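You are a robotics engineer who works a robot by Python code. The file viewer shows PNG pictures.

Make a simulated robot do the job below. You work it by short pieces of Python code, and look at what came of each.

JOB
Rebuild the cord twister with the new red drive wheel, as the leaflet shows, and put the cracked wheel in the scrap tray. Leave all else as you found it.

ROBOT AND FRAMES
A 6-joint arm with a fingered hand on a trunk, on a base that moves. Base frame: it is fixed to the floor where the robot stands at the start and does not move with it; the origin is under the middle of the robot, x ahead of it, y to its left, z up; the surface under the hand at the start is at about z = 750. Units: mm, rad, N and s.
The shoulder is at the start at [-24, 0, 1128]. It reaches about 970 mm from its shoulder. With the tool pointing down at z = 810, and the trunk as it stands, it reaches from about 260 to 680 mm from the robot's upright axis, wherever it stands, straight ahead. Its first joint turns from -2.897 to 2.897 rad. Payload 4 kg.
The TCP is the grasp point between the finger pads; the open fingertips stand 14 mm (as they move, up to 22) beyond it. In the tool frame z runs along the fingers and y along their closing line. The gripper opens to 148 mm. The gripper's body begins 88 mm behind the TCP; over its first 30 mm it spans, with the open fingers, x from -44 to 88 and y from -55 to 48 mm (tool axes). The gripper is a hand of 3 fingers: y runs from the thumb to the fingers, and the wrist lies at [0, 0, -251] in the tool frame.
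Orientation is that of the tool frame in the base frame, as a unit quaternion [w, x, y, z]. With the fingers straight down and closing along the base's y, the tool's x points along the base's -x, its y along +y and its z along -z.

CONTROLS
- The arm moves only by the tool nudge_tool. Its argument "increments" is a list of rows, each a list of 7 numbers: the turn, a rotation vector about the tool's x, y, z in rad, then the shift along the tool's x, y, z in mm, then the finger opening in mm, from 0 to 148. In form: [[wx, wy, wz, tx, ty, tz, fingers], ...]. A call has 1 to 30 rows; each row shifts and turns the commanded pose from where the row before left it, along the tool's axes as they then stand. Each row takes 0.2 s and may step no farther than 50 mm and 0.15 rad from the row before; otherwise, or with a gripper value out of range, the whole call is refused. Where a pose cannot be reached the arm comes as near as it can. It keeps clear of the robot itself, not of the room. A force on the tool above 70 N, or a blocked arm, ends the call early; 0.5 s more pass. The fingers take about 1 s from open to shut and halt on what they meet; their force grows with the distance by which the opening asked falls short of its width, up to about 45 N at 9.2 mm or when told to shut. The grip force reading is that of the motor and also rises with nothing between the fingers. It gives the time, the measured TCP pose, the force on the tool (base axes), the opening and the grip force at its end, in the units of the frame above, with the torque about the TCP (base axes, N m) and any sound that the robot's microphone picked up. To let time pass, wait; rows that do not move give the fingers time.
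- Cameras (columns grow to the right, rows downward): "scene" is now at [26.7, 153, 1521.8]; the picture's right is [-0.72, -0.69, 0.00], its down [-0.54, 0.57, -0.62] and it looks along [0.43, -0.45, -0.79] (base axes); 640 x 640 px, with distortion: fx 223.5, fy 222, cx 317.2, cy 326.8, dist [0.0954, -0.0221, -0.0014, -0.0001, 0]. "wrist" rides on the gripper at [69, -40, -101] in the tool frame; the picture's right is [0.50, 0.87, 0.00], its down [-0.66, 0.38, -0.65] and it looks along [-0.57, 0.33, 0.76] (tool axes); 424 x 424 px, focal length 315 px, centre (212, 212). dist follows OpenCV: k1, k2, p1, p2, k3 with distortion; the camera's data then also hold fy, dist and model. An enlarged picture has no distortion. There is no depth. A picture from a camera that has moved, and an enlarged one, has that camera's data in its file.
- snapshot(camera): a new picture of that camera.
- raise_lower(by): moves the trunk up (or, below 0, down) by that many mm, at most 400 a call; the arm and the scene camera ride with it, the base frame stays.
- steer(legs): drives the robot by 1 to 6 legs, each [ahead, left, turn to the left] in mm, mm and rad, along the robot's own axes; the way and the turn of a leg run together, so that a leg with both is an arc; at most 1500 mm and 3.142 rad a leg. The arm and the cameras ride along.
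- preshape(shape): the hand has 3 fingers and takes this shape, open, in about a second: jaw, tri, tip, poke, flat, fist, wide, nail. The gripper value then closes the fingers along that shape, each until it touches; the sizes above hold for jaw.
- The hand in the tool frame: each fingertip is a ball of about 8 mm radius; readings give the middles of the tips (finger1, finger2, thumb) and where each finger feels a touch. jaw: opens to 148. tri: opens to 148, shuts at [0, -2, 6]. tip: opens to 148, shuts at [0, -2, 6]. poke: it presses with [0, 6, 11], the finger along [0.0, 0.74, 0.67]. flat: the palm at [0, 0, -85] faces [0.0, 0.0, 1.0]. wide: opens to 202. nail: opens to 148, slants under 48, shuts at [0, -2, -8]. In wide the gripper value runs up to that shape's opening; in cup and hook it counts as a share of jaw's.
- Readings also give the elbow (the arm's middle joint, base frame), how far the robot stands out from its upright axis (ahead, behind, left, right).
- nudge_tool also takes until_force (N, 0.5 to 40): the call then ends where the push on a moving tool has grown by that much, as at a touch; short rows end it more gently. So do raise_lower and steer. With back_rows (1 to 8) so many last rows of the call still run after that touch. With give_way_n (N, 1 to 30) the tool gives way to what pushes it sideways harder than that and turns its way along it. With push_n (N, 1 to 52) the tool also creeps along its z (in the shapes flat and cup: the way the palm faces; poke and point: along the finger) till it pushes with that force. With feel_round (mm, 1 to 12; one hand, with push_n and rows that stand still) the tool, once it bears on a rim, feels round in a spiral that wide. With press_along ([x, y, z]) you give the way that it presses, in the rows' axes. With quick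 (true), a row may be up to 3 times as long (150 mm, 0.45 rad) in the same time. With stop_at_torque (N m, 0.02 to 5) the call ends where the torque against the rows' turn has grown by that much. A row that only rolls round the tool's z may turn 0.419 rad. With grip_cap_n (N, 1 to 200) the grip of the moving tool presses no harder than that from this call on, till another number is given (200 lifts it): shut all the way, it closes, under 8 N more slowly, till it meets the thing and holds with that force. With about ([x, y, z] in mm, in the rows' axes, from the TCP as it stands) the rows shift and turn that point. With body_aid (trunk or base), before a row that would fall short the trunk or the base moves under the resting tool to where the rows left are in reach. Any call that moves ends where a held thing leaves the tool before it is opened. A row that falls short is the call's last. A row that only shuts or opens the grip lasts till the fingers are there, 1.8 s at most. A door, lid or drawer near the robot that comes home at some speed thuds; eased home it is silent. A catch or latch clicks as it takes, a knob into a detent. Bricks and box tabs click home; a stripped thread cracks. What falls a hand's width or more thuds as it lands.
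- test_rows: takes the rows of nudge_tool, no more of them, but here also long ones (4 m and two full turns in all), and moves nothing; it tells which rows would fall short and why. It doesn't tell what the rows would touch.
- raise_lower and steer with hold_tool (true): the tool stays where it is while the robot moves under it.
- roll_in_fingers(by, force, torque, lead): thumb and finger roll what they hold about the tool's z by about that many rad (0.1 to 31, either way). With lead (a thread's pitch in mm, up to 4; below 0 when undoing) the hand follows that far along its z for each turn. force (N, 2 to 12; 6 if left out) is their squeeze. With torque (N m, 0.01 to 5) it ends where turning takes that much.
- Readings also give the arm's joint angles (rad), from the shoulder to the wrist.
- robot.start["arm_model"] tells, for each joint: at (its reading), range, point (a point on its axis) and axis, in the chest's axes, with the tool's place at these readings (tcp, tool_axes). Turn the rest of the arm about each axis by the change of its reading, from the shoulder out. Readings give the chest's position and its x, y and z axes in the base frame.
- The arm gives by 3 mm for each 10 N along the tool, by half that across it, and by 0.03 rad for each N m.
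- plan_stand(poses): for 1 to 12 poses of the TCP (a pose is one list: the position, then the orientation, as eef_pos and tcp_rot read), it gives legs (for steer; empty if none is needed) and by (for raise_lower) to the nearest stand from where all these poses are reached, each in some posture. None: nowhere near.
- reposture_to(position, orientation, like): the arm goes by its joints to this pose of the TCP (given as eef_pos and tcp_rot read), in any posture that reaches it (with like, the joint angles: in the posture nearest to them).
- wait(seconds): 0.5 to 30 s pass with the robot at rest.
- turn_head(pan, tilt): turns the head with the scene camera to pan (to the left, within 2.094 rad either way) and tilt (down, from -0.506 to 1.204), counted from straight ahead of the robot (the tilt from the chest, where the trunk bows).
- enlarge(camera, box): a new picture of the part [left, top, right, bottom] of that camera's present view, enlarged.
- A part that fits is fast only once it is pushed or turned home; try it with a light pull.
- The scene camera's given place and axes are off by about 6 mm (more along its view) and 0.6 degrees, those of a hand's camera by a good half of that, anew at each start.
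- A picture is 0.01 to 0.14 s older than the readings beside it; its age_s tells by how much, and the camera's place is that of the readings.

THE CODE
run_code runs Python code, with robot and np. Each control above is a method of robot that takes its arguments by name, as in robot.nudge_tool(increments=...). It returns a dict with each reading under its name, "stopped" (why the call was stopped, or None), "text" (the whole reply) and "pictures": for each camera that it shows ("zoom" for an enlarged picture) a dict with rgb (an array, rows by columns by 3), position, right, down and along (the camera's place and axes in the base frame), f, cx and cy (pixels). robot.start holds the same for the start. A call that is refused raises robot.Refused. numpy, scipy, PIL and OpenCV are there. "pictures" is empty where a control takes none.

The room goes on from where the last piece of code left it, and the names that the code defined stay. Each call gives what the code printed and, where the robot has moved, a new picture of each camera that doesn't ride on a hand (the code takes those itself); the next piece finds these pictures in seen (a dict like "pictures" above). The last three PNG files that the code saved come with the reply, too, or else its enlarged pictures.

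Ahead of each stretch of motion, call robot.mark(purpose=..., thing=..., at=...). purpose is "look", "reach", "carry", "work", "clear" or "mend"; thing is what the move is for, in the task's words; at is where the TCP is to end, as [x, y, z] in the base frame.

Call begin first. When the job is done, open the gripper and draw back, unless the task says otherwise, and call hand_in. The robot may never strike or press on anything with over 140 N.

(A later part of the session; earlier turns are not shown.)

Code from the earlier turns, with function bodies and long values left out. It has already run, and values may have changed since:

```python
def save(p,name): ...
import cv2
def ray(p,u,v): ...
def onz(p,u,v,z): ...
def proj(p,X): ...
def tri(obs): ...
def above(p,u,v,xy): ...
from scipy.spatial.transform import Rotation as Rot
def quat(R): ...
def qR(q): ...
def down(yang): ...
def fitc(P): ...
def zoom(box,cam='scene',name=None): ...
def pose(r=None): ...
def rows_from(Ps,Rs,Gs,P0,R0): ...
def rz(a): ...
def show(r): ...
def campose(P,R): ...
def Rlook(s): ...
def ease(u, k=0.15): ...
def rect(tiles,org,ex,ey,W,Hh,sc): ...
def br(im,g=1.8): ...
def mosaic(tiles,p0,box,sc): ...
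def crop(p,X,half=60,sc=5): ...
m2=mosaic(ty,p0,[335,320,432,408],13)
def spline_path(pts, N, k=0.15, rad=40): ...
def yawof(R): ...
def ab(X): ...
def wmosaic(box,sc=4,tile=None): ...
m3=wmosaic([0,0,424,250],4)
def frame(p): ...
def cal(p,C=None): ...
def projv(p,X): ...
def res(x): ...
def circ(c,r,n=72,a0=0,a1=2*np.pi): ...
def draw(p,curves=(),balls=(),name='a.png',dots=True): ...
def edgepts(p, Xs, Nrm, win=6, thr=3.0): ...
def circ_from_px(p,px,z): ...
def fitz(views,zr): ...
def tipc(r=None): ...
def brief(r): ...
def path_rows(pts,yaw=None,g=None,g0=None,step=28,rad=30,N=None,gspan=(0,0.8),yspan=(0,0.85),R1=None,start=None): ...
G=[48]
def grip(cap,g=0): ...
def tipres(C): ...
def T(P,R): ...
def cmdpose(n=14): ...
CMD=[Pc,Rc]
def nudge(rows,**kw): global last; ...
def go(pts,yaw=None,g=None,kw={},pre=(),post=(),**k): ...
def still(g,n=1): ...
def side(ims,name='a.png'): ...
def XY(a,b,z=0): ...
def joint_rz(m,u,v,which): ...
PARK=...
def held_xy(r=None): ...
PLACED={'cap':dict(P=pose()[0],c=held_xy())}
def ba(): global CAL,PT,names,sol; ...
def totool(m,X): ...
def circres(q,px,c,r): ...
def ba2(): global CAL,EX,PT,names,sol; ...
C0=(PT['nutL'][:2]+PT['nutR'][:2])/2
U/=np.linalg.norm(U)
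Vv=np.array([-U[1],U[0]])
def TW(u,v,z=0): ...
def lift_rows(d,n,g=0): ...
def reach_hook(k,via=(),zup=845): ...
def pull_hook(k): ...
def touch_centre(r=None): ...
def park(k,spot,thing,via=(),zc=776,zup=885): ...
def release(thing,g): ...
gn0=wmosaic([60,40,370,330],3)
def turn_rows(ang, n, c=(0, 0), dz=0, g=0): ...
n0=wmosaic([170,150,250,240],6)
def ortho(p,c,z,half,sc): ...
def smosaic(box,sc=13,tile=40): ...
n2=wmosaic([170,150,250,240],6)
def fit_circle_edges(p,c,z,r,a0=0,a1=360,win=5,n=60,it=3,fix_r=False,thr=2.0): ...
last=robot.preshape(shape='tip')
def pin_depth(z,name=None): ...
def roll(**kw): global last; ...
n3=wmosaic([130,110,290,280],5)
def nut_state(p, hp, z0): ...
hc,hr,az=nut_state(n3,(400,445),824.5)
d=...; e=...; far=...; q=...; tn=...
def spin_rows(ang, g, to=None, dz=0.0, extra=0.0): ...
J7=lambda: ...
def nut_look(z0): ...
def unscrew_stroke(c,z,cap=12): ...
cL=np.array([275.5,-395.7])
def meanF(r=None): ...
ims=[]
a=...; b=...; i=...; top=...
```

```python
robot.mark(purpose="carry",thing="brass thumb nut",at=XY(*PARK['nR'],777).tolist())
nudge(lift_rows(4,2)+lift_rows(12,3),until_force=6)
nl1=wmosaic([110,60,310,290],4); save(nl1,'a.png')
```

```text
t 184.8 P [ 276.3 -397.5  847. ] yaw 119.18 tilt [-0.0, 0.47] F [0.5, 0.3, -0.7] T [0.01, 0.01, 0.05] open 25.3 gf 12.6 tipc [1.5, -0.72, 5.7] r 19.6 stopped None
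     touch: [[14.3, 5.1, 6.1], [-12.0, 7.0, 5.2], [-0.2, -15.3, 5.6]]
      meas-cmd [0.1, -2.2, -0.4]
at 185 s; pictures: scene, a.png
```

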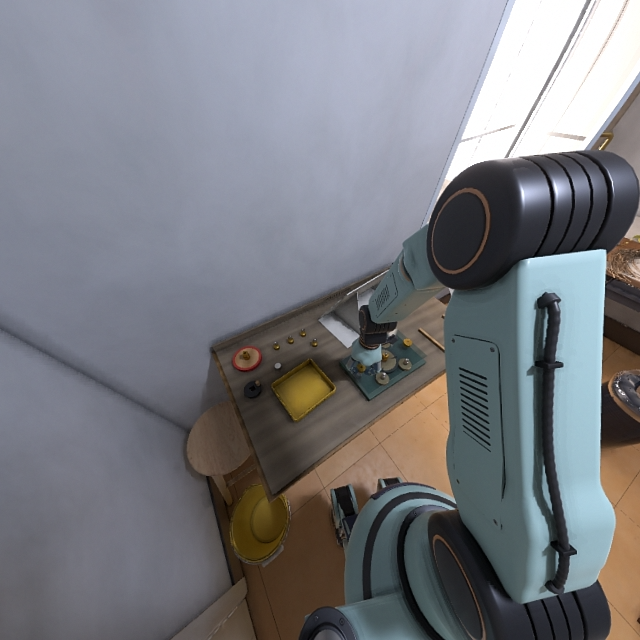

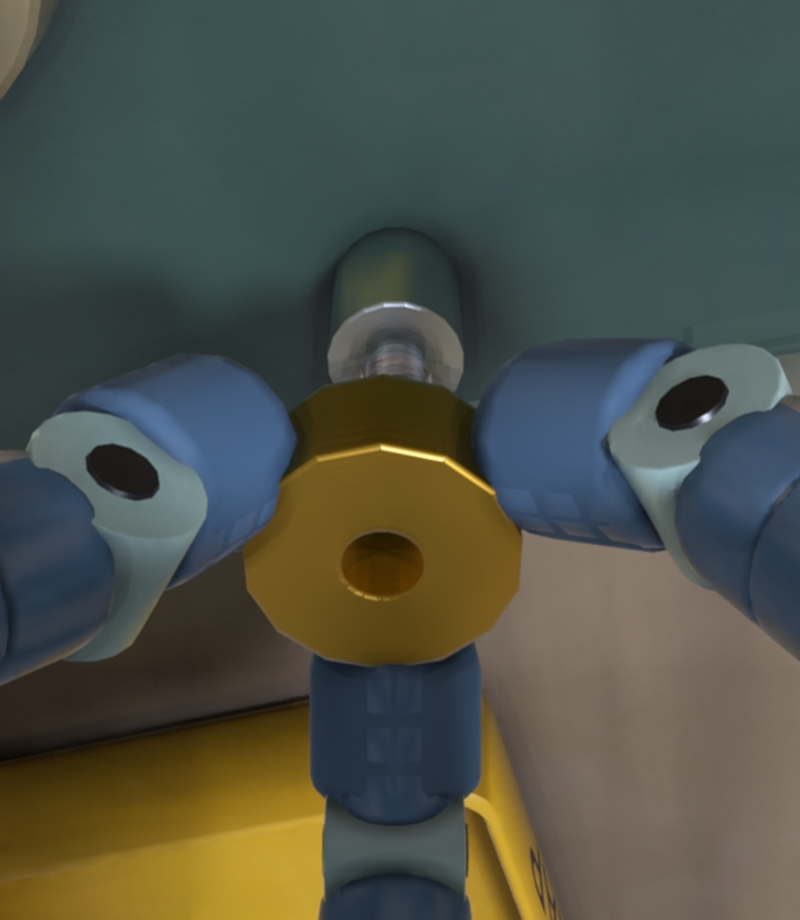

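```python
LA=np.array([557.,-533,764]); LT=np.array([409.,-494,1029]); LW=np.array([-0.255,-0.967,0])*428
gs=np.linspace(0,1,25)
LEAF=np.array([LA+(LT-LA)*s_+LW*t_ for s_ in gs for t_ in np.linspace(0,1,40)])
RIBS=np.array([LA+LW*t_+(LT-LA)*0.87*a_+(np.array([361,-567,764])-(LA+LW*0.197))*b_ for t_ in (0.197,0.803) for a_ in gs for b_ in gs if a_+b_<=1.001])
OBST=np.vstack([LEAF,RIBS])
def hand_spheres(g):
    r=g/2+8; S=[(np.array([76,-44,-112.]),27),(np.array([0,0,-105.]),58),(np.array([0,0,-170.]),45),(np.array([0,0,-235.]),65)]
    for d in ((0.866,.5),(-.866,.5),(0,-1)):
        d=np.array([*d,0]); S+=[(d*r+[0,0,6],10),(d*(50+0.25*r)+[0,0,-42],12)]
    return S
def clearance(rows,start=None):
    P,R=start or CMD; best=(1e9,)
    for i,r in enumerate(rows):
        P=P+R@np.array(r[3:6],float); R=R@Rot.from_rotvec(r[:3]).as_matrix()
        for j,(c,rad) in enumerate(hand_spheres(r[6])):
            d=np.linalg.norm(OBST-(P+R@c),axis=1).min()-rad
            if d<best[0]: best=(round(d),i,j)
    return best
def yaw_path(pts,dyaw,g=None,g0=None,step=30,rad=30,gspan=(0,0.8),yspan=(0,0.9),N=None):
    # like path_rows, with a given signed turn (deg) about the vertical; ends level
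    P0,R0=CMD; allp=[P0]+[np.array(p,float) for p in pts]; y0=yawof(R0)
    if N is None: N=int(min(30,max(3,np.ceil(spline_path(allp,None,rad=rad)/step/0.8),np.ceil(abs(np.radians(dyaw))/0.142/0.9/(yspan[1]-yspan[0])))))
    Ps,s=spline_path(allp,N,k=0.2,rad=rad); u=np.arange(1,N+1)/N
    sy=ease(np.clip((u-yspan[0])/(yspan[1]-yspan[0]),0,1),0.1)
    E=Rot.from_matrix(R0@down(y0).T).as_rotvec()
    Rs=[Rot.from_rotvec(E*(1-k)).as_matrix()@down(y0+np.radians(dyaw)*k) for k in sy]
    g0=G[0] if g0 is None else g0; g=g0 if g is None else g
    return rows_from(Ps,Rs,g0+(g-g0)*np.clip((s-gspan[0])/(gspan[1]-gspan[0]),0,1),P0,R0)
cy=lambda:np.degrees(yawof(CMD[1]))
PARK['nL'],PARK['nR']=(355,-230),(355,-288)
X=XY(*PARK['nL']); P=CMD[0]
rows=yaw_path([[P[0],P[1],862],[X[0],X[1],850],[X[0],X[1],783]],-21-cy(),rad=[15,35],yspan=(0,0.85)); print(len(rows),clearance(rows))
assert clearance(rows)[0]>20
robot.mark(purpose="carry",thing="brass thumb nut",at=[X[0],X[1],776.5])
nudge(rows); nudge([[0,0,0,0,0,2,0]]*7,until_force=2.5)
PLACED['nL']=dict(P=pose()[0],c=touch_centre()); assert last['stopped']
release('brass thumb nut',46); PLACED['nL']['img2']=wmosaic([100,60,330,330],3); save(PLACED['nL']['img2'],'a.png')
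NR=TW(112,0); P=CMD[0]
rows=yaw_path([[P[0],P[1],860],XY(140,-370,885),[NR[0],NR[1],880],[NR[0],NR[1],838]],-228-cy(),g=44,rad=[40,90,30],yspan=(0.05,1.0)); print(len(rows),clearance(rows),np.linalg.norm(np.array(rows)[:,:3],axis=1).max()*100,robot.test_rows(increments=rows)['text'])
```

```text
23 (82, 8, 3)
t 189.7 P [ 539.5 -317.9  782.2] yaw -21.09 tilt [0.1, -0.35] F [-0.6, 0.7, -0.4] T [-0.01, 0.02, -0.01] open 25.4 gf 12.2 tipc [0.28, -1.43, 5.93] r 19.4 stopped None
     touch: [[14.1, 5.3, 5.6], [-13.0, 4.9, 4.8], [-0.3, -15.9, 5.8]]
      meas-cmd [1.1, -0.5, -0.8]
t 191.1 P [ 538.6 -316.2  776.7] yaw -21.09 tilt [-0.22, 0.12] F [-0.2, 0.3, 1.5] T [0.01, 0.03, 0.0] open 25.4 gf 12.2 tipc [-0.07, -1.15, 5.37] r 19.5 stopped stopped in row 5: the force on the tool changed by as much as was asked; the commanded pose now lies on the row's line, as far along as the tool got
     touch: [[14.2, 5.0, 4.6], [-13.2, 4.8, 4.8], [-0.2, -15.9, 5.9]]
     stopped in row 5: the force on the tool changed by as much as was asked; the commanded pose now lies on the row's line, as far along as the tool got
      meas-cmd [0.2, 1.7, 0.2]
t 192.3 P [ 538.6 -316.3  777.1] yaw -21.09 tilt [-0.13, 0.19] F [-0.4, -0.9, 2.1] T [-0.03, -0.03, -0.01] open 46.4 gf 0.1 tipc [-0.15, 0.7, 6.27] r 30.9 stopped None
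     mean force: [0.08, -0.1, 0.46]
     touch: [-, [-24.7, 17.6, 15.3], -]
      meas-cmd [0.2, 1.6, 0.6]
30 (50, 17, 0) 14.0785382960153 every row is in reach
fingertips at the last pose, as now bent (base frame): [[163.0, -611.0, 832.0], [204.0, -575.0, 832.0], [215.0, -628.0, 832.0]]
at 192 s; pictures: scene, a.png
```

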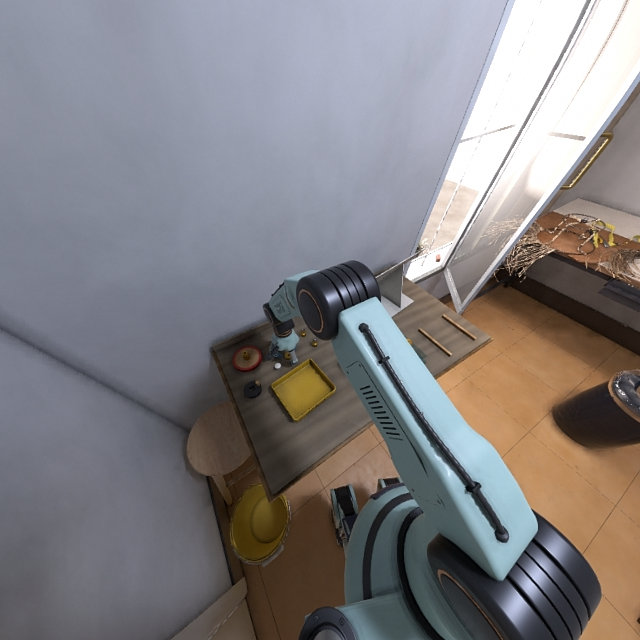

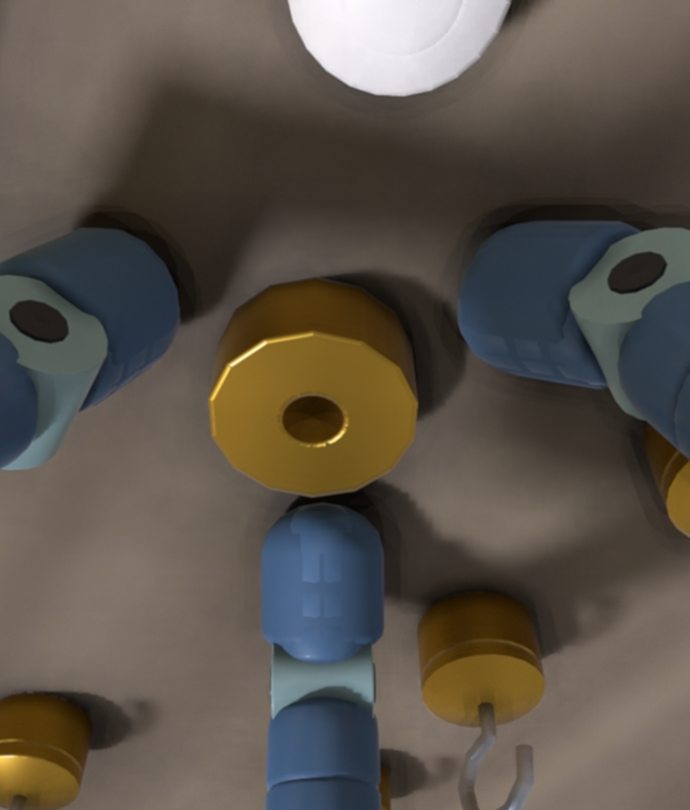

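```python
rows=yaw_path([[P[0],P[1],860],XY(140,-370,885),[NR[0],NR[1],880],[NR[0],NR[1],826.8]],-228-cy(),g=44,rad=[40,90,30],yspan=(0.05,0.98))
assert clearance(rows)[0]>20
robot.mark(purpose="reach",thing="brass thumb nut",at=[NR[0],NR[1],826.8])
nudge(rows); print(J7())
r0=nut_look(822); cR=NR[:2].copy()
robot.mark(purpose="work",thing="brass thumb nut",at=[NR[0],NR[1],831])
nudge(still(0,2),grip_cap_n=18)
ang=-2.85-J7()
nudge(spin_rows(ang,0,dz=-ang/2/np.pi*1.5))
r1=nut_look(823); side([r0,r1])
```

```text
t 198.8 P [ 193.9 -605.1  826. ] yaw 132.31 tilt [0.13, 0.3] F [-0.4, 0.5, -0.5] T [0.01, -0.02, -0.02] open 45.2 gf 0.0 tipc [-0.27, 0.63, 5.73] r 30.8 stopped None
      meas-cmd [-0.5, -0.3, -0.8]
2.744
t 200.3 P [ 193.9 -605.1  825.5] yaw 132.31 tilt [0.13, 0.3] F [1.0, -0.6, -0.5] T [-0.02, -0.03, -0.02] open 23.5 gf 12.7 tipc [-0.03, 0.42, 5.73] r 20.0 stopped None
     mean force: [0.17, 0.25, 0.23]
     touch: [[12.9, 6.6, 5.7], [-13.9, 7.1, 5.4], [0.2, -14.7, 6.2]]
      meas-cmd [-0.5, -0.3, -1.3]
t 204.1 P [ 193.9 -605.7  828.2] yaw 92.29 tilt [-0.23, 0.11] F [0.0, 0.2, -3.1] T [-0.04, -0.01, -0.04] open 23.1 gf 17.4 tipc [-0.19, -0.42, 5.23] r 19.2 stopped None
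     touch: [[12.7, 6.2, 5.2], [-12.3, 6.6, 5.2], [0.1, -14.7, 7.0]]
      meas-cmd [-0.5, -0.9, 0.1]
at 204 s; pictures: scene, a.png
```

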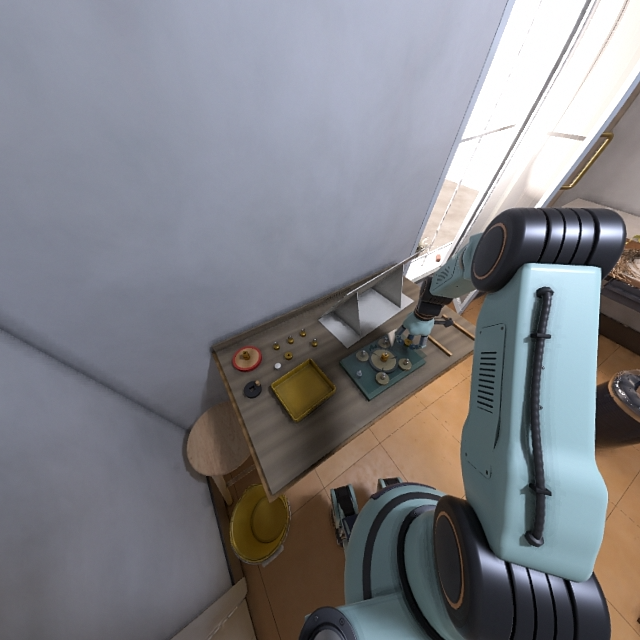

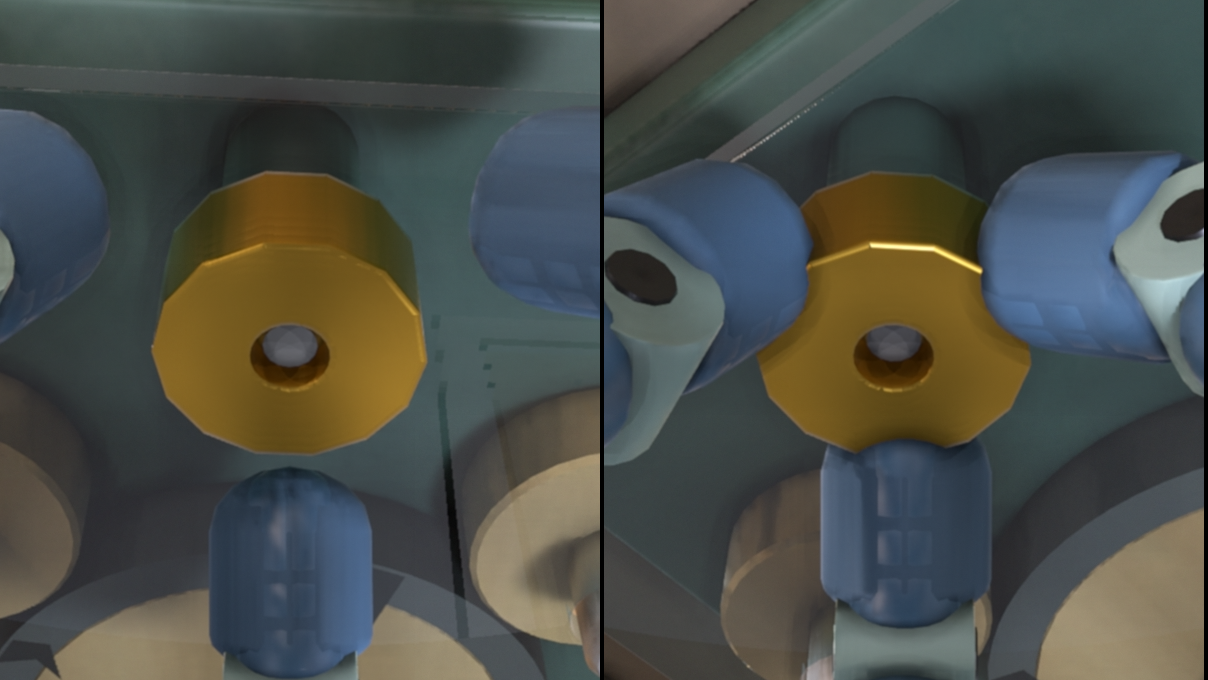

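```python
def unscrew_stroke(c,z,cap=12,extra=2.0):
    nudge(still(39,1)+spin_rows(2.85-J7(),39,to=[c[0],c[1],z]))
    nudge(still(0,2),grip_cap_n=cap)
    ang=-2.85-J7()
    nudge(spin_rows(ang,0,dz=-ang/2/np.pi*1.5,extra=extra)+(still(0,2) if extra else []))
    return nut_look(z)
top=823.2; ims=[]
for i in range(5):
    b=unscrew_stroke(cR,max(826.6,top+1.2),extra=0 if i<2 else 2.0); top+=1.3; ims.append(b)
    if (i>=2 and meanF()[2]>-1.8) or last['stopped']: break
print(i,top); side(ims[-3:])
```

```text
t 208.4 P [ 193.8 -605.7  828.5] yaw 126.72 tilt [-0.11, -0.04] F [-0.2, 0.4, 0.1] T [0.02, 0.01, -0.02] open 39.8 gf 0.0 tipc [0.41, 0.63, 6.07] r 28.0 stopped None
      meas-cmd [-0.6, -0.9, 1.9]
t 209.8 P [ 194.4 -605.9  828.3] yaw 126.98 tilt [0.0, 0.0] F [2.4, -1.3, 0.9] T [-0.03, 0.0, 0.04] open 24.5 gf 11.9 tipc [-0.46, 0.31, 5.6] r 19.3 stopped None
     mean force: [0.48, -0.29, 0.13]
     touch: [[12.1, 7.4, 4.7], [-12.3, 8.6, 5.0], [0.4, -13.6, 5.9]]
      meas-cmd [-0.0, -1.1, 1.7]
t 213.2 P [ 196.2 -605.5  830.5] yaw 93.44 tilt [0.0, 0.0] F [2.3, -1.0, 0.0] T [-0.06, 0.0, -0.03] open 24.4 gf 12.5 tipc [-0.46, 0.31, 5.6] r 19.3 stopped None
     touch: [[13.4, 7.2, 4.2], [-12.4, 9.5, 5.1], [0.6, -13.8, 6.4]]
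      meas-cmd [1.8, -0.7, 2.5]
t 218.1 P [ 195.  -604.8  826.3] yaw 126.00 tilt [-0.04, 0.11] F [-0.2, -0.4, -0.4] T [0.03, -0.03, 0.04] open 39.9 gf 0.1 tipc [-0.2, -0.41, 5.37] r 28.2 stopped None
      meas-cmd [0.6, -0.0, -0.3]
t 219.5 P [ 195.1 -605.   825.8] yaw 126.00 tilt [-0.11, -0.04] F [0.4, -0.6, 0.4] T [-0.02, 0.01, -0.06] open 23.9 gf 12.1 tipc [-0.71, -0.5, 5.97] r 19.1 stopped None
     mean force: [0.18, -0.22, 0.06]
     touch: [[11.4, 7.0, 5.6], [-12.9, 8.0, 6.0], [-1.9, -14.6, 6.6]]
      meas-cmd [0.7, -0.2, -0.8]
t 222.9 P [ 194.7 -604.8  828.2] yaw 93.09 tilt [-0.11, -0.0] F [-3.1, -0.8, 0.1] T [0.01, 0.06, -0.05] open 23.5 gf 12.1 tipc [-1.08, 0.07, 6.07] r 18.5 stopped None
     touch: [[10.9, 7.9, 6.0], [-12.9, 7.1, 6.1], [-1.6, -15.0, 6.2]]
      meas-cmd [0.3, -0.0, 0.2]
t 227.1 P [ 195.2 -604.5  828.1] yaw 126.47 tilt [0.07, -0.22] F [-0.7, -0.6, -0.4] T [-0.02, 0.03, 0.0] open 37.9 gf 0.0 tipc [0.11, -0.42, 6.3] r 28.1 stopped None
      meas-cmd [0.8, 0.3, 1.1]
t 228.4 P [ 194.6 -604.4  827. ] yaw 126.47 tilt [0.07, -0.22] F [-0.2, -0.8, -0.5] T [-0.03, 0.02, -0.03] open 23.6 gf 12.2 tipc [-0.3, 1.27, 5.37] r 19.5 stopped None
     mean force: [0.2, -0.06, 0.35]
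     touch: [[12.8, 7.0, 5.3], [-13.2, 6.9, 6.3], [-0.7, -14.2, 6.2]]
      meas-cmd [0.2, 0.4, 0.0]
t 231.9 P [ 193.3 -605.2  828.7] yaw 93.09 tilt [0.23, 0.01] F [0.2, 0.9, -4.4] T [0.02, -0.02, -0.03] open 23.8 gf 12.0 tipc [-0.4, 1.21, 5.87] r 19.4 stopped None
     mean force: [0.13, 0.88, -3.61]
     touch: [[11.7, 8.4, 6.7], [-13.4, 6.8, 6.6], [-1.2, -13.0, 5.8]]
      meas-cmd [-1.1, -0.4, -1.7]
t 236.6 P [ 193.8 -605.5  828.9] yaw 125.64 tilt [-0.22, -0.07] F [-0.3, 0.6, 0.1] T [0.01, -0.02, -0.01] open 39.3 gf 0.1 tipc [-0.11, -0.0, 6.0] r 27.5 stopped None
      meas-cmd [-0.6, -0.7, 0.6]
t 237.9 P [ 194.6 -604.   828.9] yaw 125.89 tilt [-0.18, -0.18] F [0.0, 1.5, -0.4] T [0.05, 0.01, 0.01] open 24.1 gf 7.9 tipc [-0.41, 1.45, 5.53] r 20.2 stopped None
     mean force: [0.36, 0.37, 0.29]
     touch: [[13.5, 5.9, 4.6], [-14.2, 7.3, 5.2], [-0.4, -14.0, 5.4]]
      meas-cmd [0.2, 0.8, 0.6]
t 241.8 P [ 194.3 -604.2  832.5] yaw 93.55 tilt [0.34, 0.01] F [0.6, 0.2, -0.8] T [0.01, -0.04, -0.03] open 23.4 gf 8.6 tipc [-0.59, -0.01, 6.07] r 19.9 stopped None
     mean force: [0.02, 0.33, -0.66]
     touch: [[12.9, 6.8, 6.1], [-13.2, 6.2, 5.6], [-0.4, -14.2, 7.1]]
      meas-cmd [-0.1, 0.6, 0.8]
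3 828.3999999999999
at 242 s; pictures: scene, a.png
```

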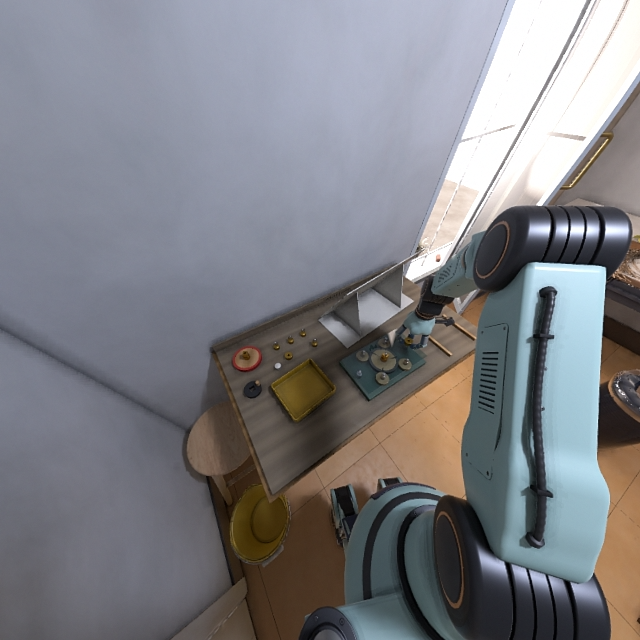

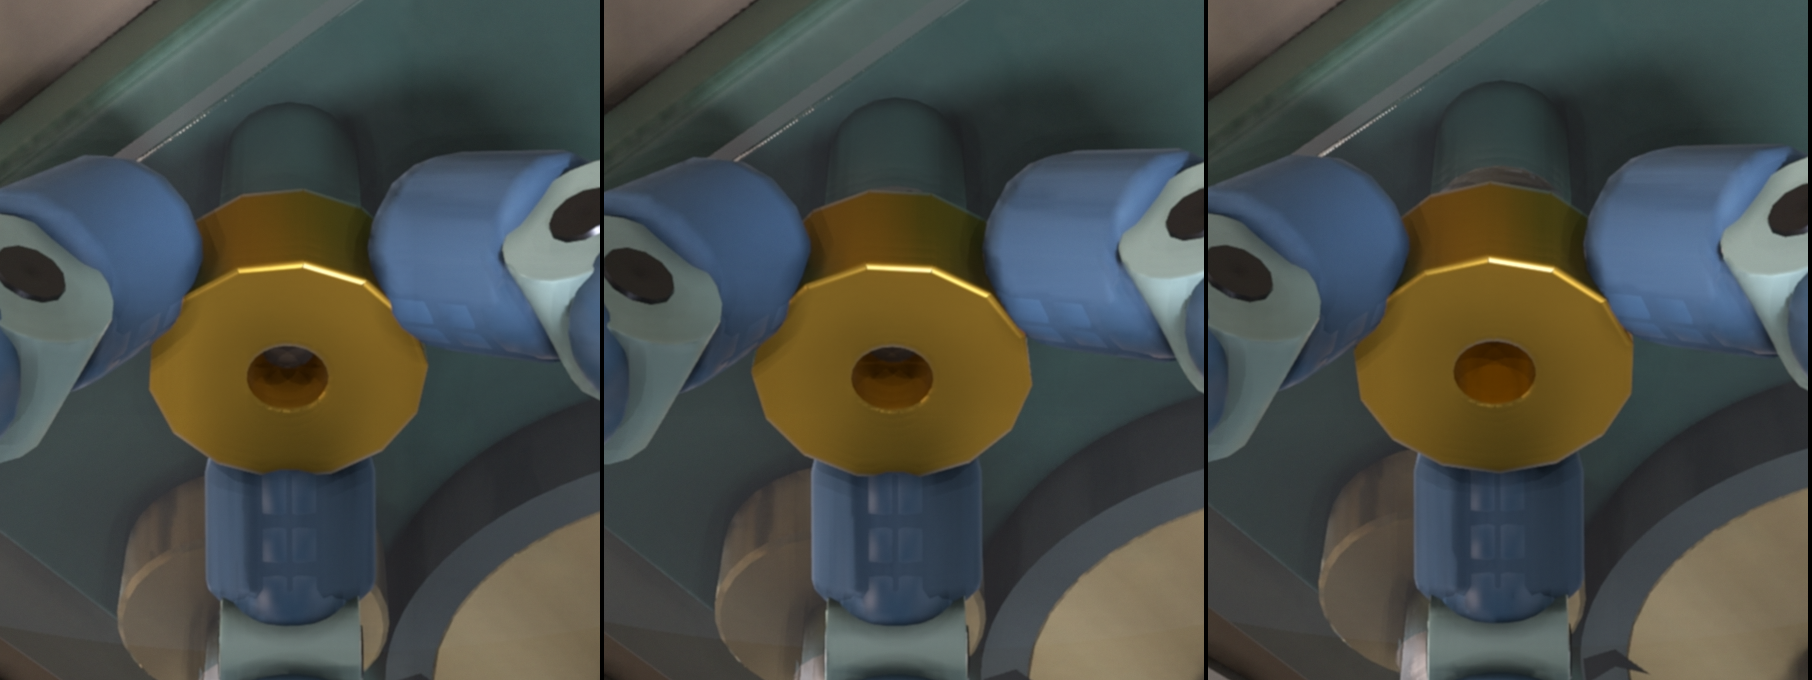

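```python
X=XY(*PARK['nR'])
robot.mark(purpose="carry",thing="brass thumb nut",at=[X[0],X[1],776.5])
nudge(lift_rows(4,2)+lift_rows(12,3),until_force=6); assert not last['stopped']
nr1=wmosaic([0,0,424,424],3)
P=CMD[0]
rows=yaw_path([[P[0],P[1],878],XY(170,-390,878),[X[0],X[1],852],[X[0],X[1],783]],-21-cy(),rad=[20,80,35],yspan=(0,0.82)); print(len(rows),clearance(rows))
assert clearance(rows)[0]>20
nudge(rows); nudge([[0,0,0,0,0,2,0]]*7,until_force=2.5)
PLACED['nR']=dict(P=pose()[0],c=touch_centre()); assert last['stopped']
release('brass thumb nut',46); PLACED['nR']['img2']=wmosaic([100,60,330,330],3)
save(nr1,'a.png')
m7=smosaic([400,295,495,375],12); save(m7,'b.png')
```

```text
t 243.1 P [ 194.4 -604.9  849.2] yaw 93.44 tilt [0.23, -0.11] F [0.3, 0.5, -1.2] T [-0.02, 0.02, -0.01] open 24.6 gf 11.9 tipc [-0.45, -0.06, 5.3] r 18.9 stopped None
     touch: [[12.3, 6.5, 5.6], [-13.6, 5.9, 6.3], [0.1, -14.8, 5.7]]
      meas-cmd [-0.2, -0.8, 1.4]
22 (59, 13, 1)
t 247.9 P [ 517.8 -372.4  782.7] yaw -20.68 tilt [0.29, -0.22] F [0.0, 0.3, -0.8] T [0.03, -0.01, -0.02] open 24.7 gf 11.8 tipc [-0.16, -0.72, 6.07] r 19.0 stopped None
     touch: [[13.0, 5.3, 4.2], [-14.7, 5.0, 6.7], [0.2, -14.7, 5.8]]
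      meas-cmd [0.3, -0.9, -0.3]
t 249.5 P [ 516.6 -372.   777. ] yaw -20.62 tilt [0.29, -0.22] F [0.7, -0.5, 0.2] T [0.0, -0.02, -0.02] open 24.5 gf 12.2 tipc [-0.16, -0.72, 6.07] r 19.0 stopped stopped in row 5: the force on the tool changed by as much as was asked; the commanded pose now lies on the row's line, as far along as the tool got
     touch: [[13.3, 5.0, 5.1], [-13.9, 5.9, 7.1], [-0.4, -14.7, 6.5]]
     stopped in row 5: the force on the tool changed by as much as was asked; the commanded pose now lies on the row's line, as far along as the tool got
      meas-cmd [-1.0, -0.1, 0.3]
t 250.8 P [ 516.6 -372.   777. ] yaw -20.62 tilt [0.29, -0.22] F [-0.8, 0.2, 0.0] T [-0.01, 0.01, 0.0] open 46.7 gf 0.0 tipc [-0.02, -0.58, 5.93] r 31.8 stopped None
     mean force: [-0.01, 0.06, 0.88]
     touch: [-, [-27.1, 14.4, 15.2], -]
      meas-cmd [-1.0, -0.1, 0.3]
at 251 s; pictures: scene, a.png, b.png
```

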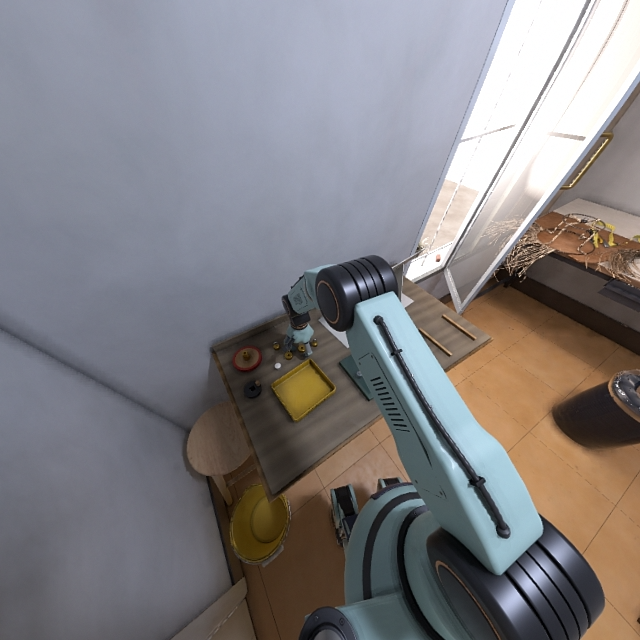

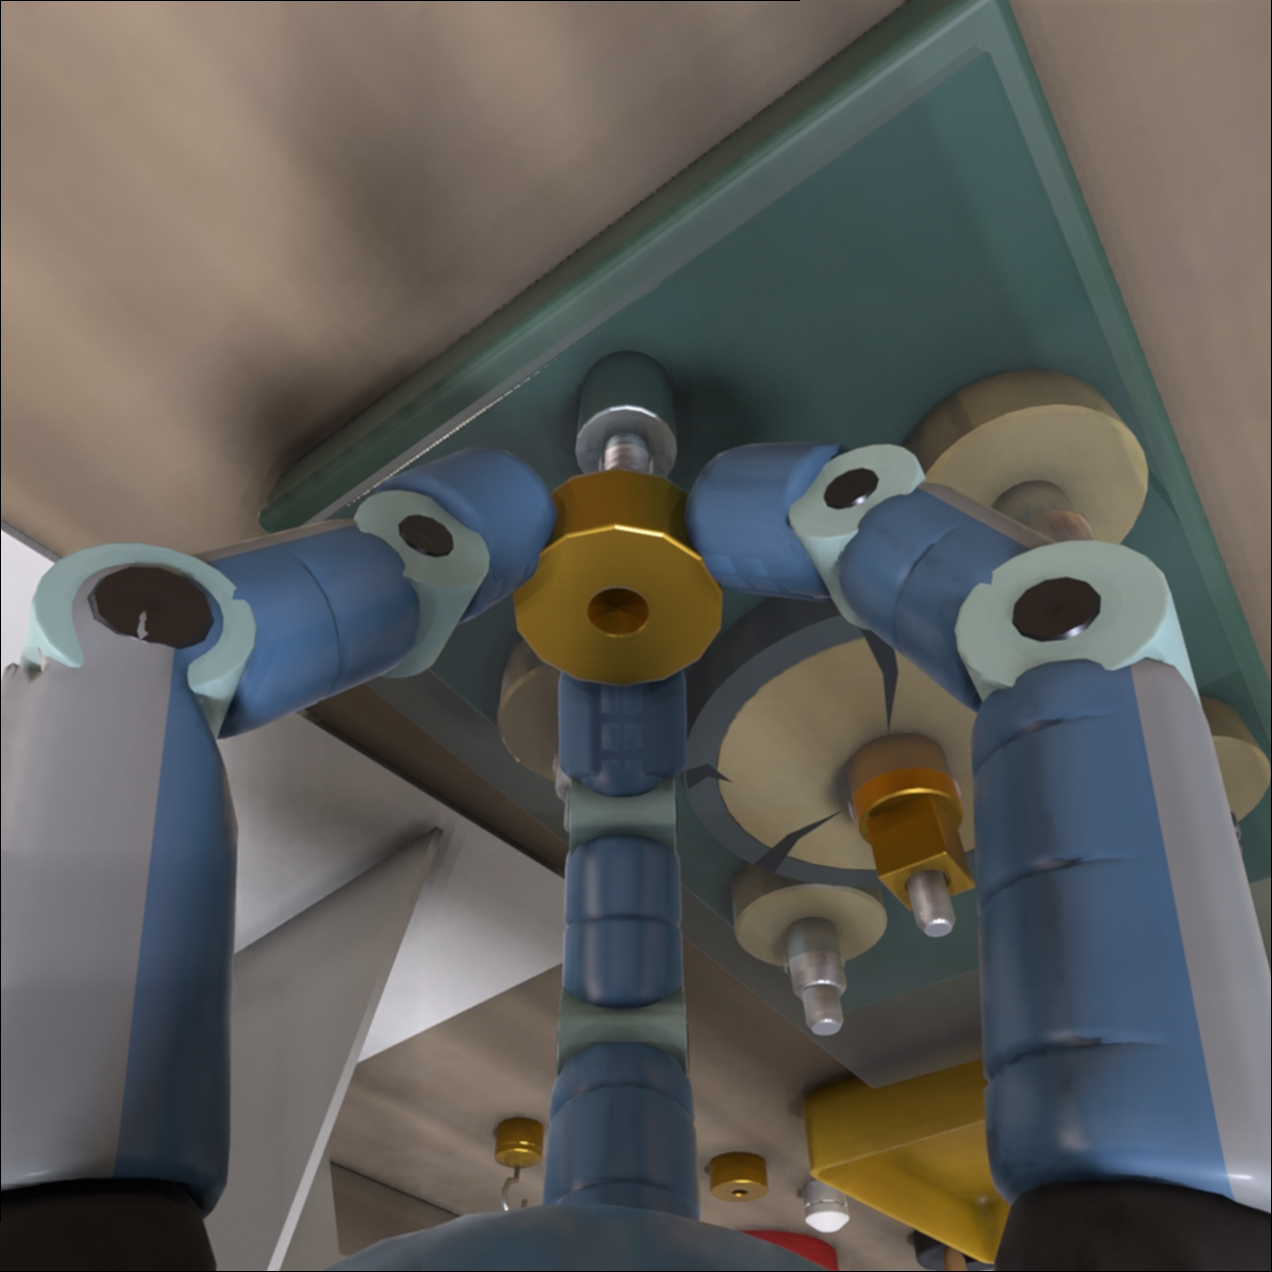

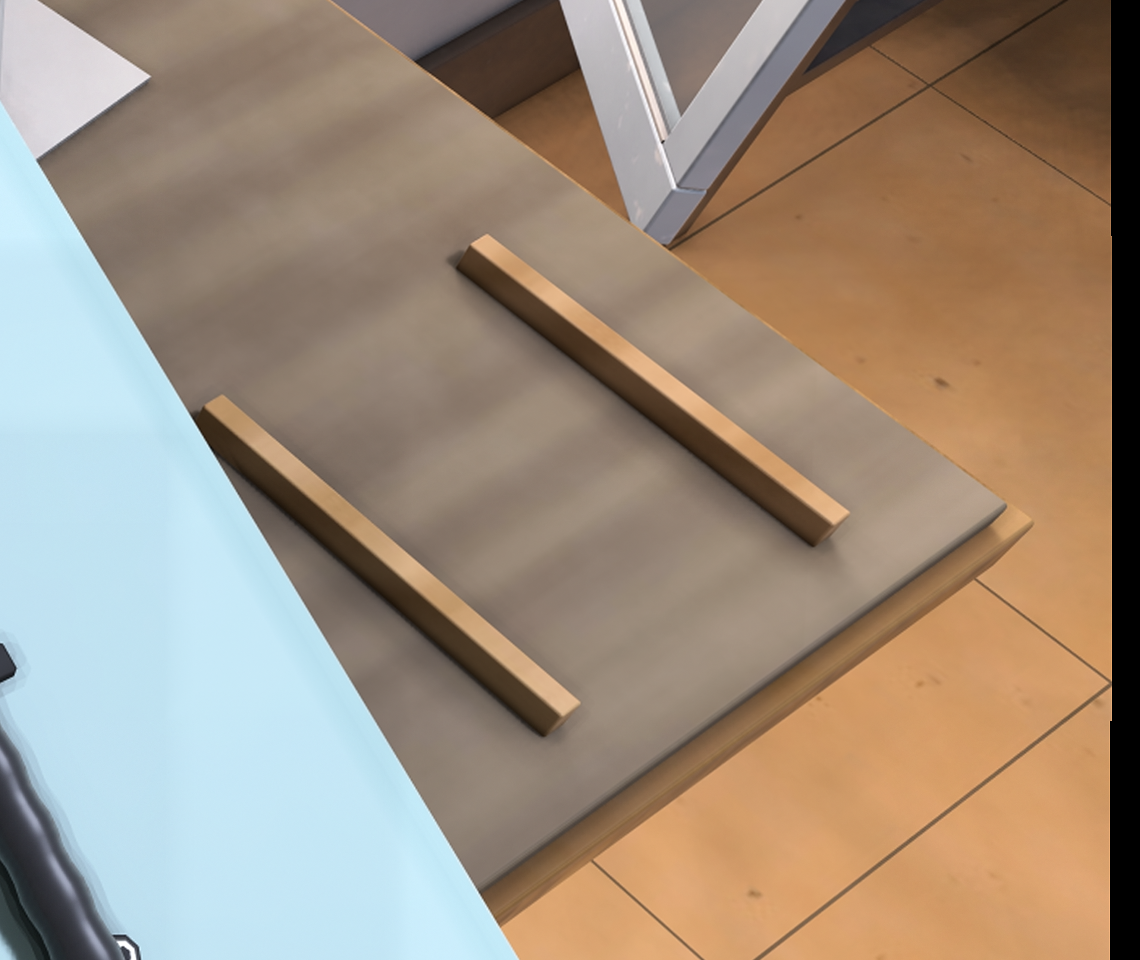

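```python
def uv(X): d=np.array(X)[:2]-C0; return np.array([d@U,d@Vv])
for nm,p,px in (('FR',nr1,(990,53)),('BL',nr1,(874,1087)),('FR',m3,(14,427)),('BR',m3,(545,932)),('FL',m2,(432,962)),('FR',m2,(1169,462)),('BR',m2,(791,111)),('BL',m2,(82,520))):
    print(nm,uv(onz(cal(p),*px,810)))
Xc=onz(cal(nr1),990,53,810); print('cover bottom z',above(cal(nr1),977,45,Xc))
q=cal(m7)
for foot,top in (((544,736),(561,716)),((815,546),(833,526)),((457,268),(471,244))):
    F=onz(q,*foot,762.1); print('foot',uv(F),'top z',above(q,*top,F)[2].round(1))
print([uv(onz(q,*px,780)) for px in ((222,395),(205,406),(561,716),(580,703),(488,234),(471,244),(833,526),(850,514))])
print('table corner',uv(onz(q,1005,507,762)),'leaflet corner',uv(onz(q,150,76,764)))
print('base top',uv(onz(cal(m3),50,322,780)),uv(onz(cal(m2),1155,541,780)))
q=cal(nr1); print('spindle top',above(q,825,1027,TW(-53,53)),'shoulder',above(q,818,982,TW(-53,53)),'post top',above(q,626,440,TW(112,0)),'post foot',above(q,628,351,TW(112,0)+9*np.array([np.cos(np.radians(213)),np.sin(np.radians(213)),0])))
```

```text
FR [135.3 -74.1]
BL [-132.    73.6]
FR [132.8 -73.9]
BR [132.1  74.2]
FL [-135.7  -75.8]
FR [133.2 -74.8]
BR [133.1  72.6]
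BL [-135.3   72.5]
cover bottom z [ 117.  -600.   803.9]
foot [ 235.4 -109.3] top z 774.4
foot [ 375.9 -109.6] top z 773.8
foot [374.8  38.8] top z 775.2
[array([239.1,  37.2]), array([230.4,  37. ]), array([ 230.4, -110.1]), array([ 239.5, -110.2]), array([378.7,  37.4]), array([369.5,  37.5]), array([ 369.1, -110.4]), array([ 378.4, -110.4])]
table corner [ 445.9 -134.3] leaflet corner [352.1 168.3]
base top [132.2 -83.3] [133.  -84.3]
spindle top [ 303.1 -469.8  827. ] shoulder [ 303.1 -469.8  813.8] post top [ 194.9 -605.5  799.8] post foot [ 187.3 -610.3  782.3]
at 251 s; pictures: none, as the robot has not moved
```

```python
P=CMD[0]; Xg=TW(-47.3,0,862)
rows=yaw_path([[P[0],P[1],865],XY(150,-370,880),Xg],-111-cy(),g=148,rad=[40,70],gspan=(0.3,1),yspan=(0.2,1.0)); print(len(rows),clearance(rows))
assert clearance(rows)[0]>20
robot.mark(purpose="reach",thing="clear cover",at=[Xg[0],Xg[1],803])
nudge(rows)
last=robot.preshape(shape='wide'); brief(last); print(last['fingertips']); G[0]=202
cv0=wmosaic([0,0,424,424],2.5); save(cv0,'a.png')
m8=smosaic([330,290,440,410],9); save(m8,'b.png')
```

```text
16 (69, 5, 7)
t 254.4 P [ 250.2 -455.3  862. ] yaw -111.20 tilt [-0.45, 0.08] F [-0.5, 0.0, 0.5] T [-0.03, 0.0, -0.01] open 146.8 gf 0.0 tipc [-0.08, -0.59, 6.27] r 82.0 stopped None
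      meas-cmd [-1.3, 0.8, 0.0]
t 255.3 P [ 250.4 -455.1  862. ] yaw -111.09 tilt [-0.45, 0.08] F [-0.2, -0.6, 0.2] T [-0.01, -0.02, 0.02] open 199.0 gf 0.0 tipc [-1.12, 0.67, -11.97] r 108.5 stopped None
[[93.4, 53.9, -11.4], [-94.9, 55.2, -11.4], [0.0, -107.8, -13.1]]
at 255 s; pictures: scene, a.png, b.png
```

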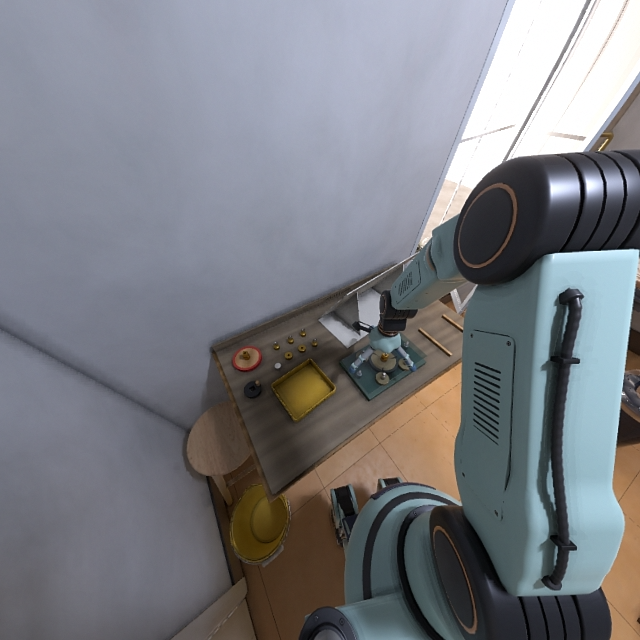

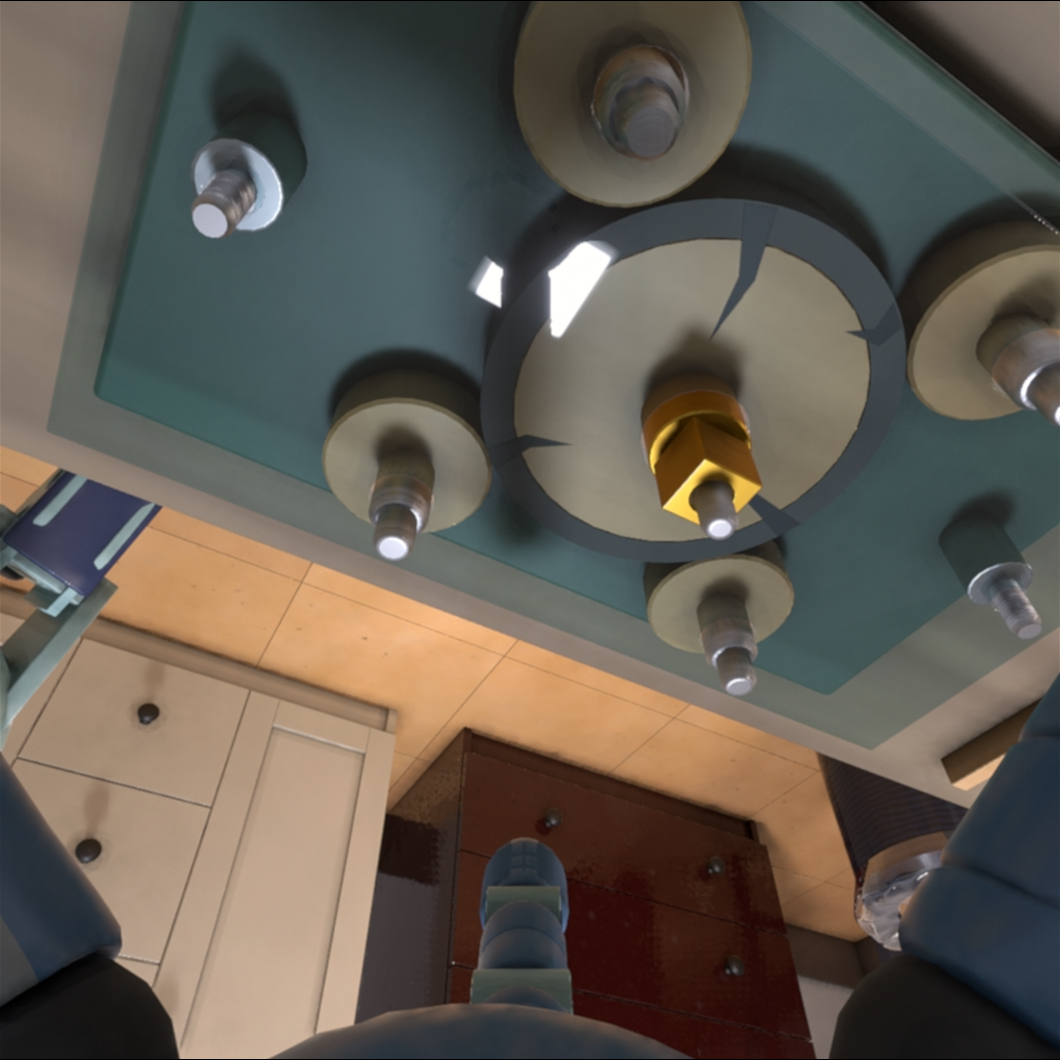

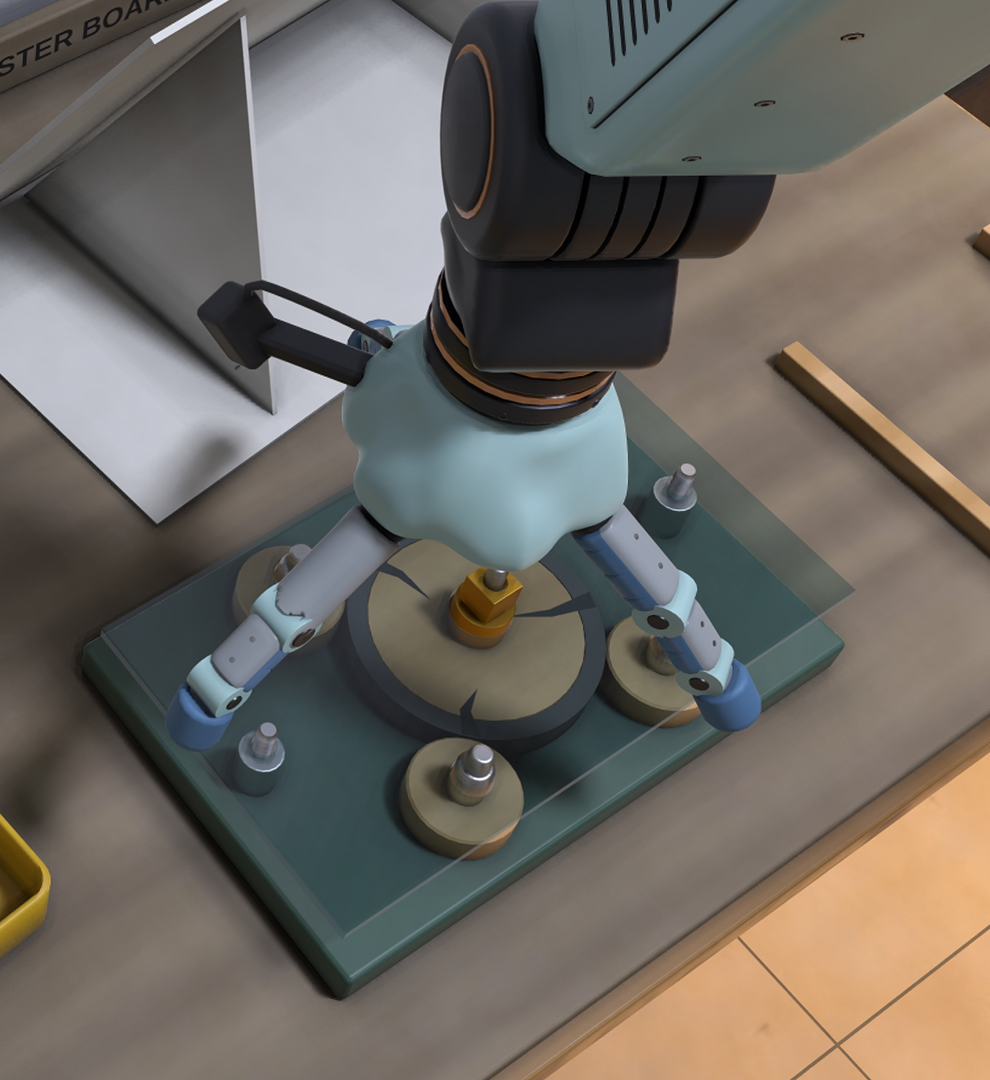

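```python
q=cal(cv0); print('left post top',above(q,239,186,TW(-112,0)),'pin top',above(q,210,219,TW(-112,0)),'right pin',above(q,1028,631,TW(112,0)),'FL',above(q,392,547,TW(-53,-53)),'FR',above(q,739,687,TW(53,-53)),'axle',above(q,720,528,TW(0,0)))
print('corners',uv(onz(q,47,431,810)),uv(onz(q,872,749,810)))
q=cal(gn0); Xe=onz(q,1000-694,201,810); print(uv(Xe)); 
for v in (175,180,185): print(v,uv(onz(q,1000-694,v,804)),uv(onz(q,1000-694,v,800)))
Xg=TW(-47.3,0,818)
go([Xg],yaw=-111,g=188,step=14,gspan=(0,0.5))
print(last['fingertips'])
m9=smosaic([335,320,432,408],11); save(m9,'b.png')
save(dict(rgb=cv2.resize(gn0['rgb'][120:380,230:620],None,fx=3,fy=3,interpolation=cv2.INTER_CUBIC)),'a.png')
```

```text
left post top [ 275.9 -394.2  803.3] pin top [ 276.  -394.1  821.4] right pin [ 193.7 -604.2  818.4] FL [ 204.3 -429.7  824.8] FR [ 165.4 -529.3  825. ] axle [ 233.8 -498.9  839. ]
corners [-135.9  -73.3] [129.3 -72.1]
[-133.6  -34. ]
175 [-134.1  -35. ] [-132.5  -34.8]
180 [-133.5  -34.8] [-131.9  -34.5]
185 [-132.9  -34.5] [-131.2  -34.3]
t 256.6 P [ 251.4 -455.3  817.9] yaw -111.09 tilt [-0.45, 0.08] F [-0.3, 0.2, 0.2] T [-0.02, 0.01, 0.01] open 189.0 gf 0.1 tipc [-0.59, -0.66, -7.17] r 102.3 stopped None
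      meas-cmd [-0.1, 0.8, -0.1]
[[87.7, 51.1, -7.1], [-88.4, 51.9, -6.4], [-0.5, -103.0, -8.0]]
at 257 s; pictures: scene, b.png, a.png
```

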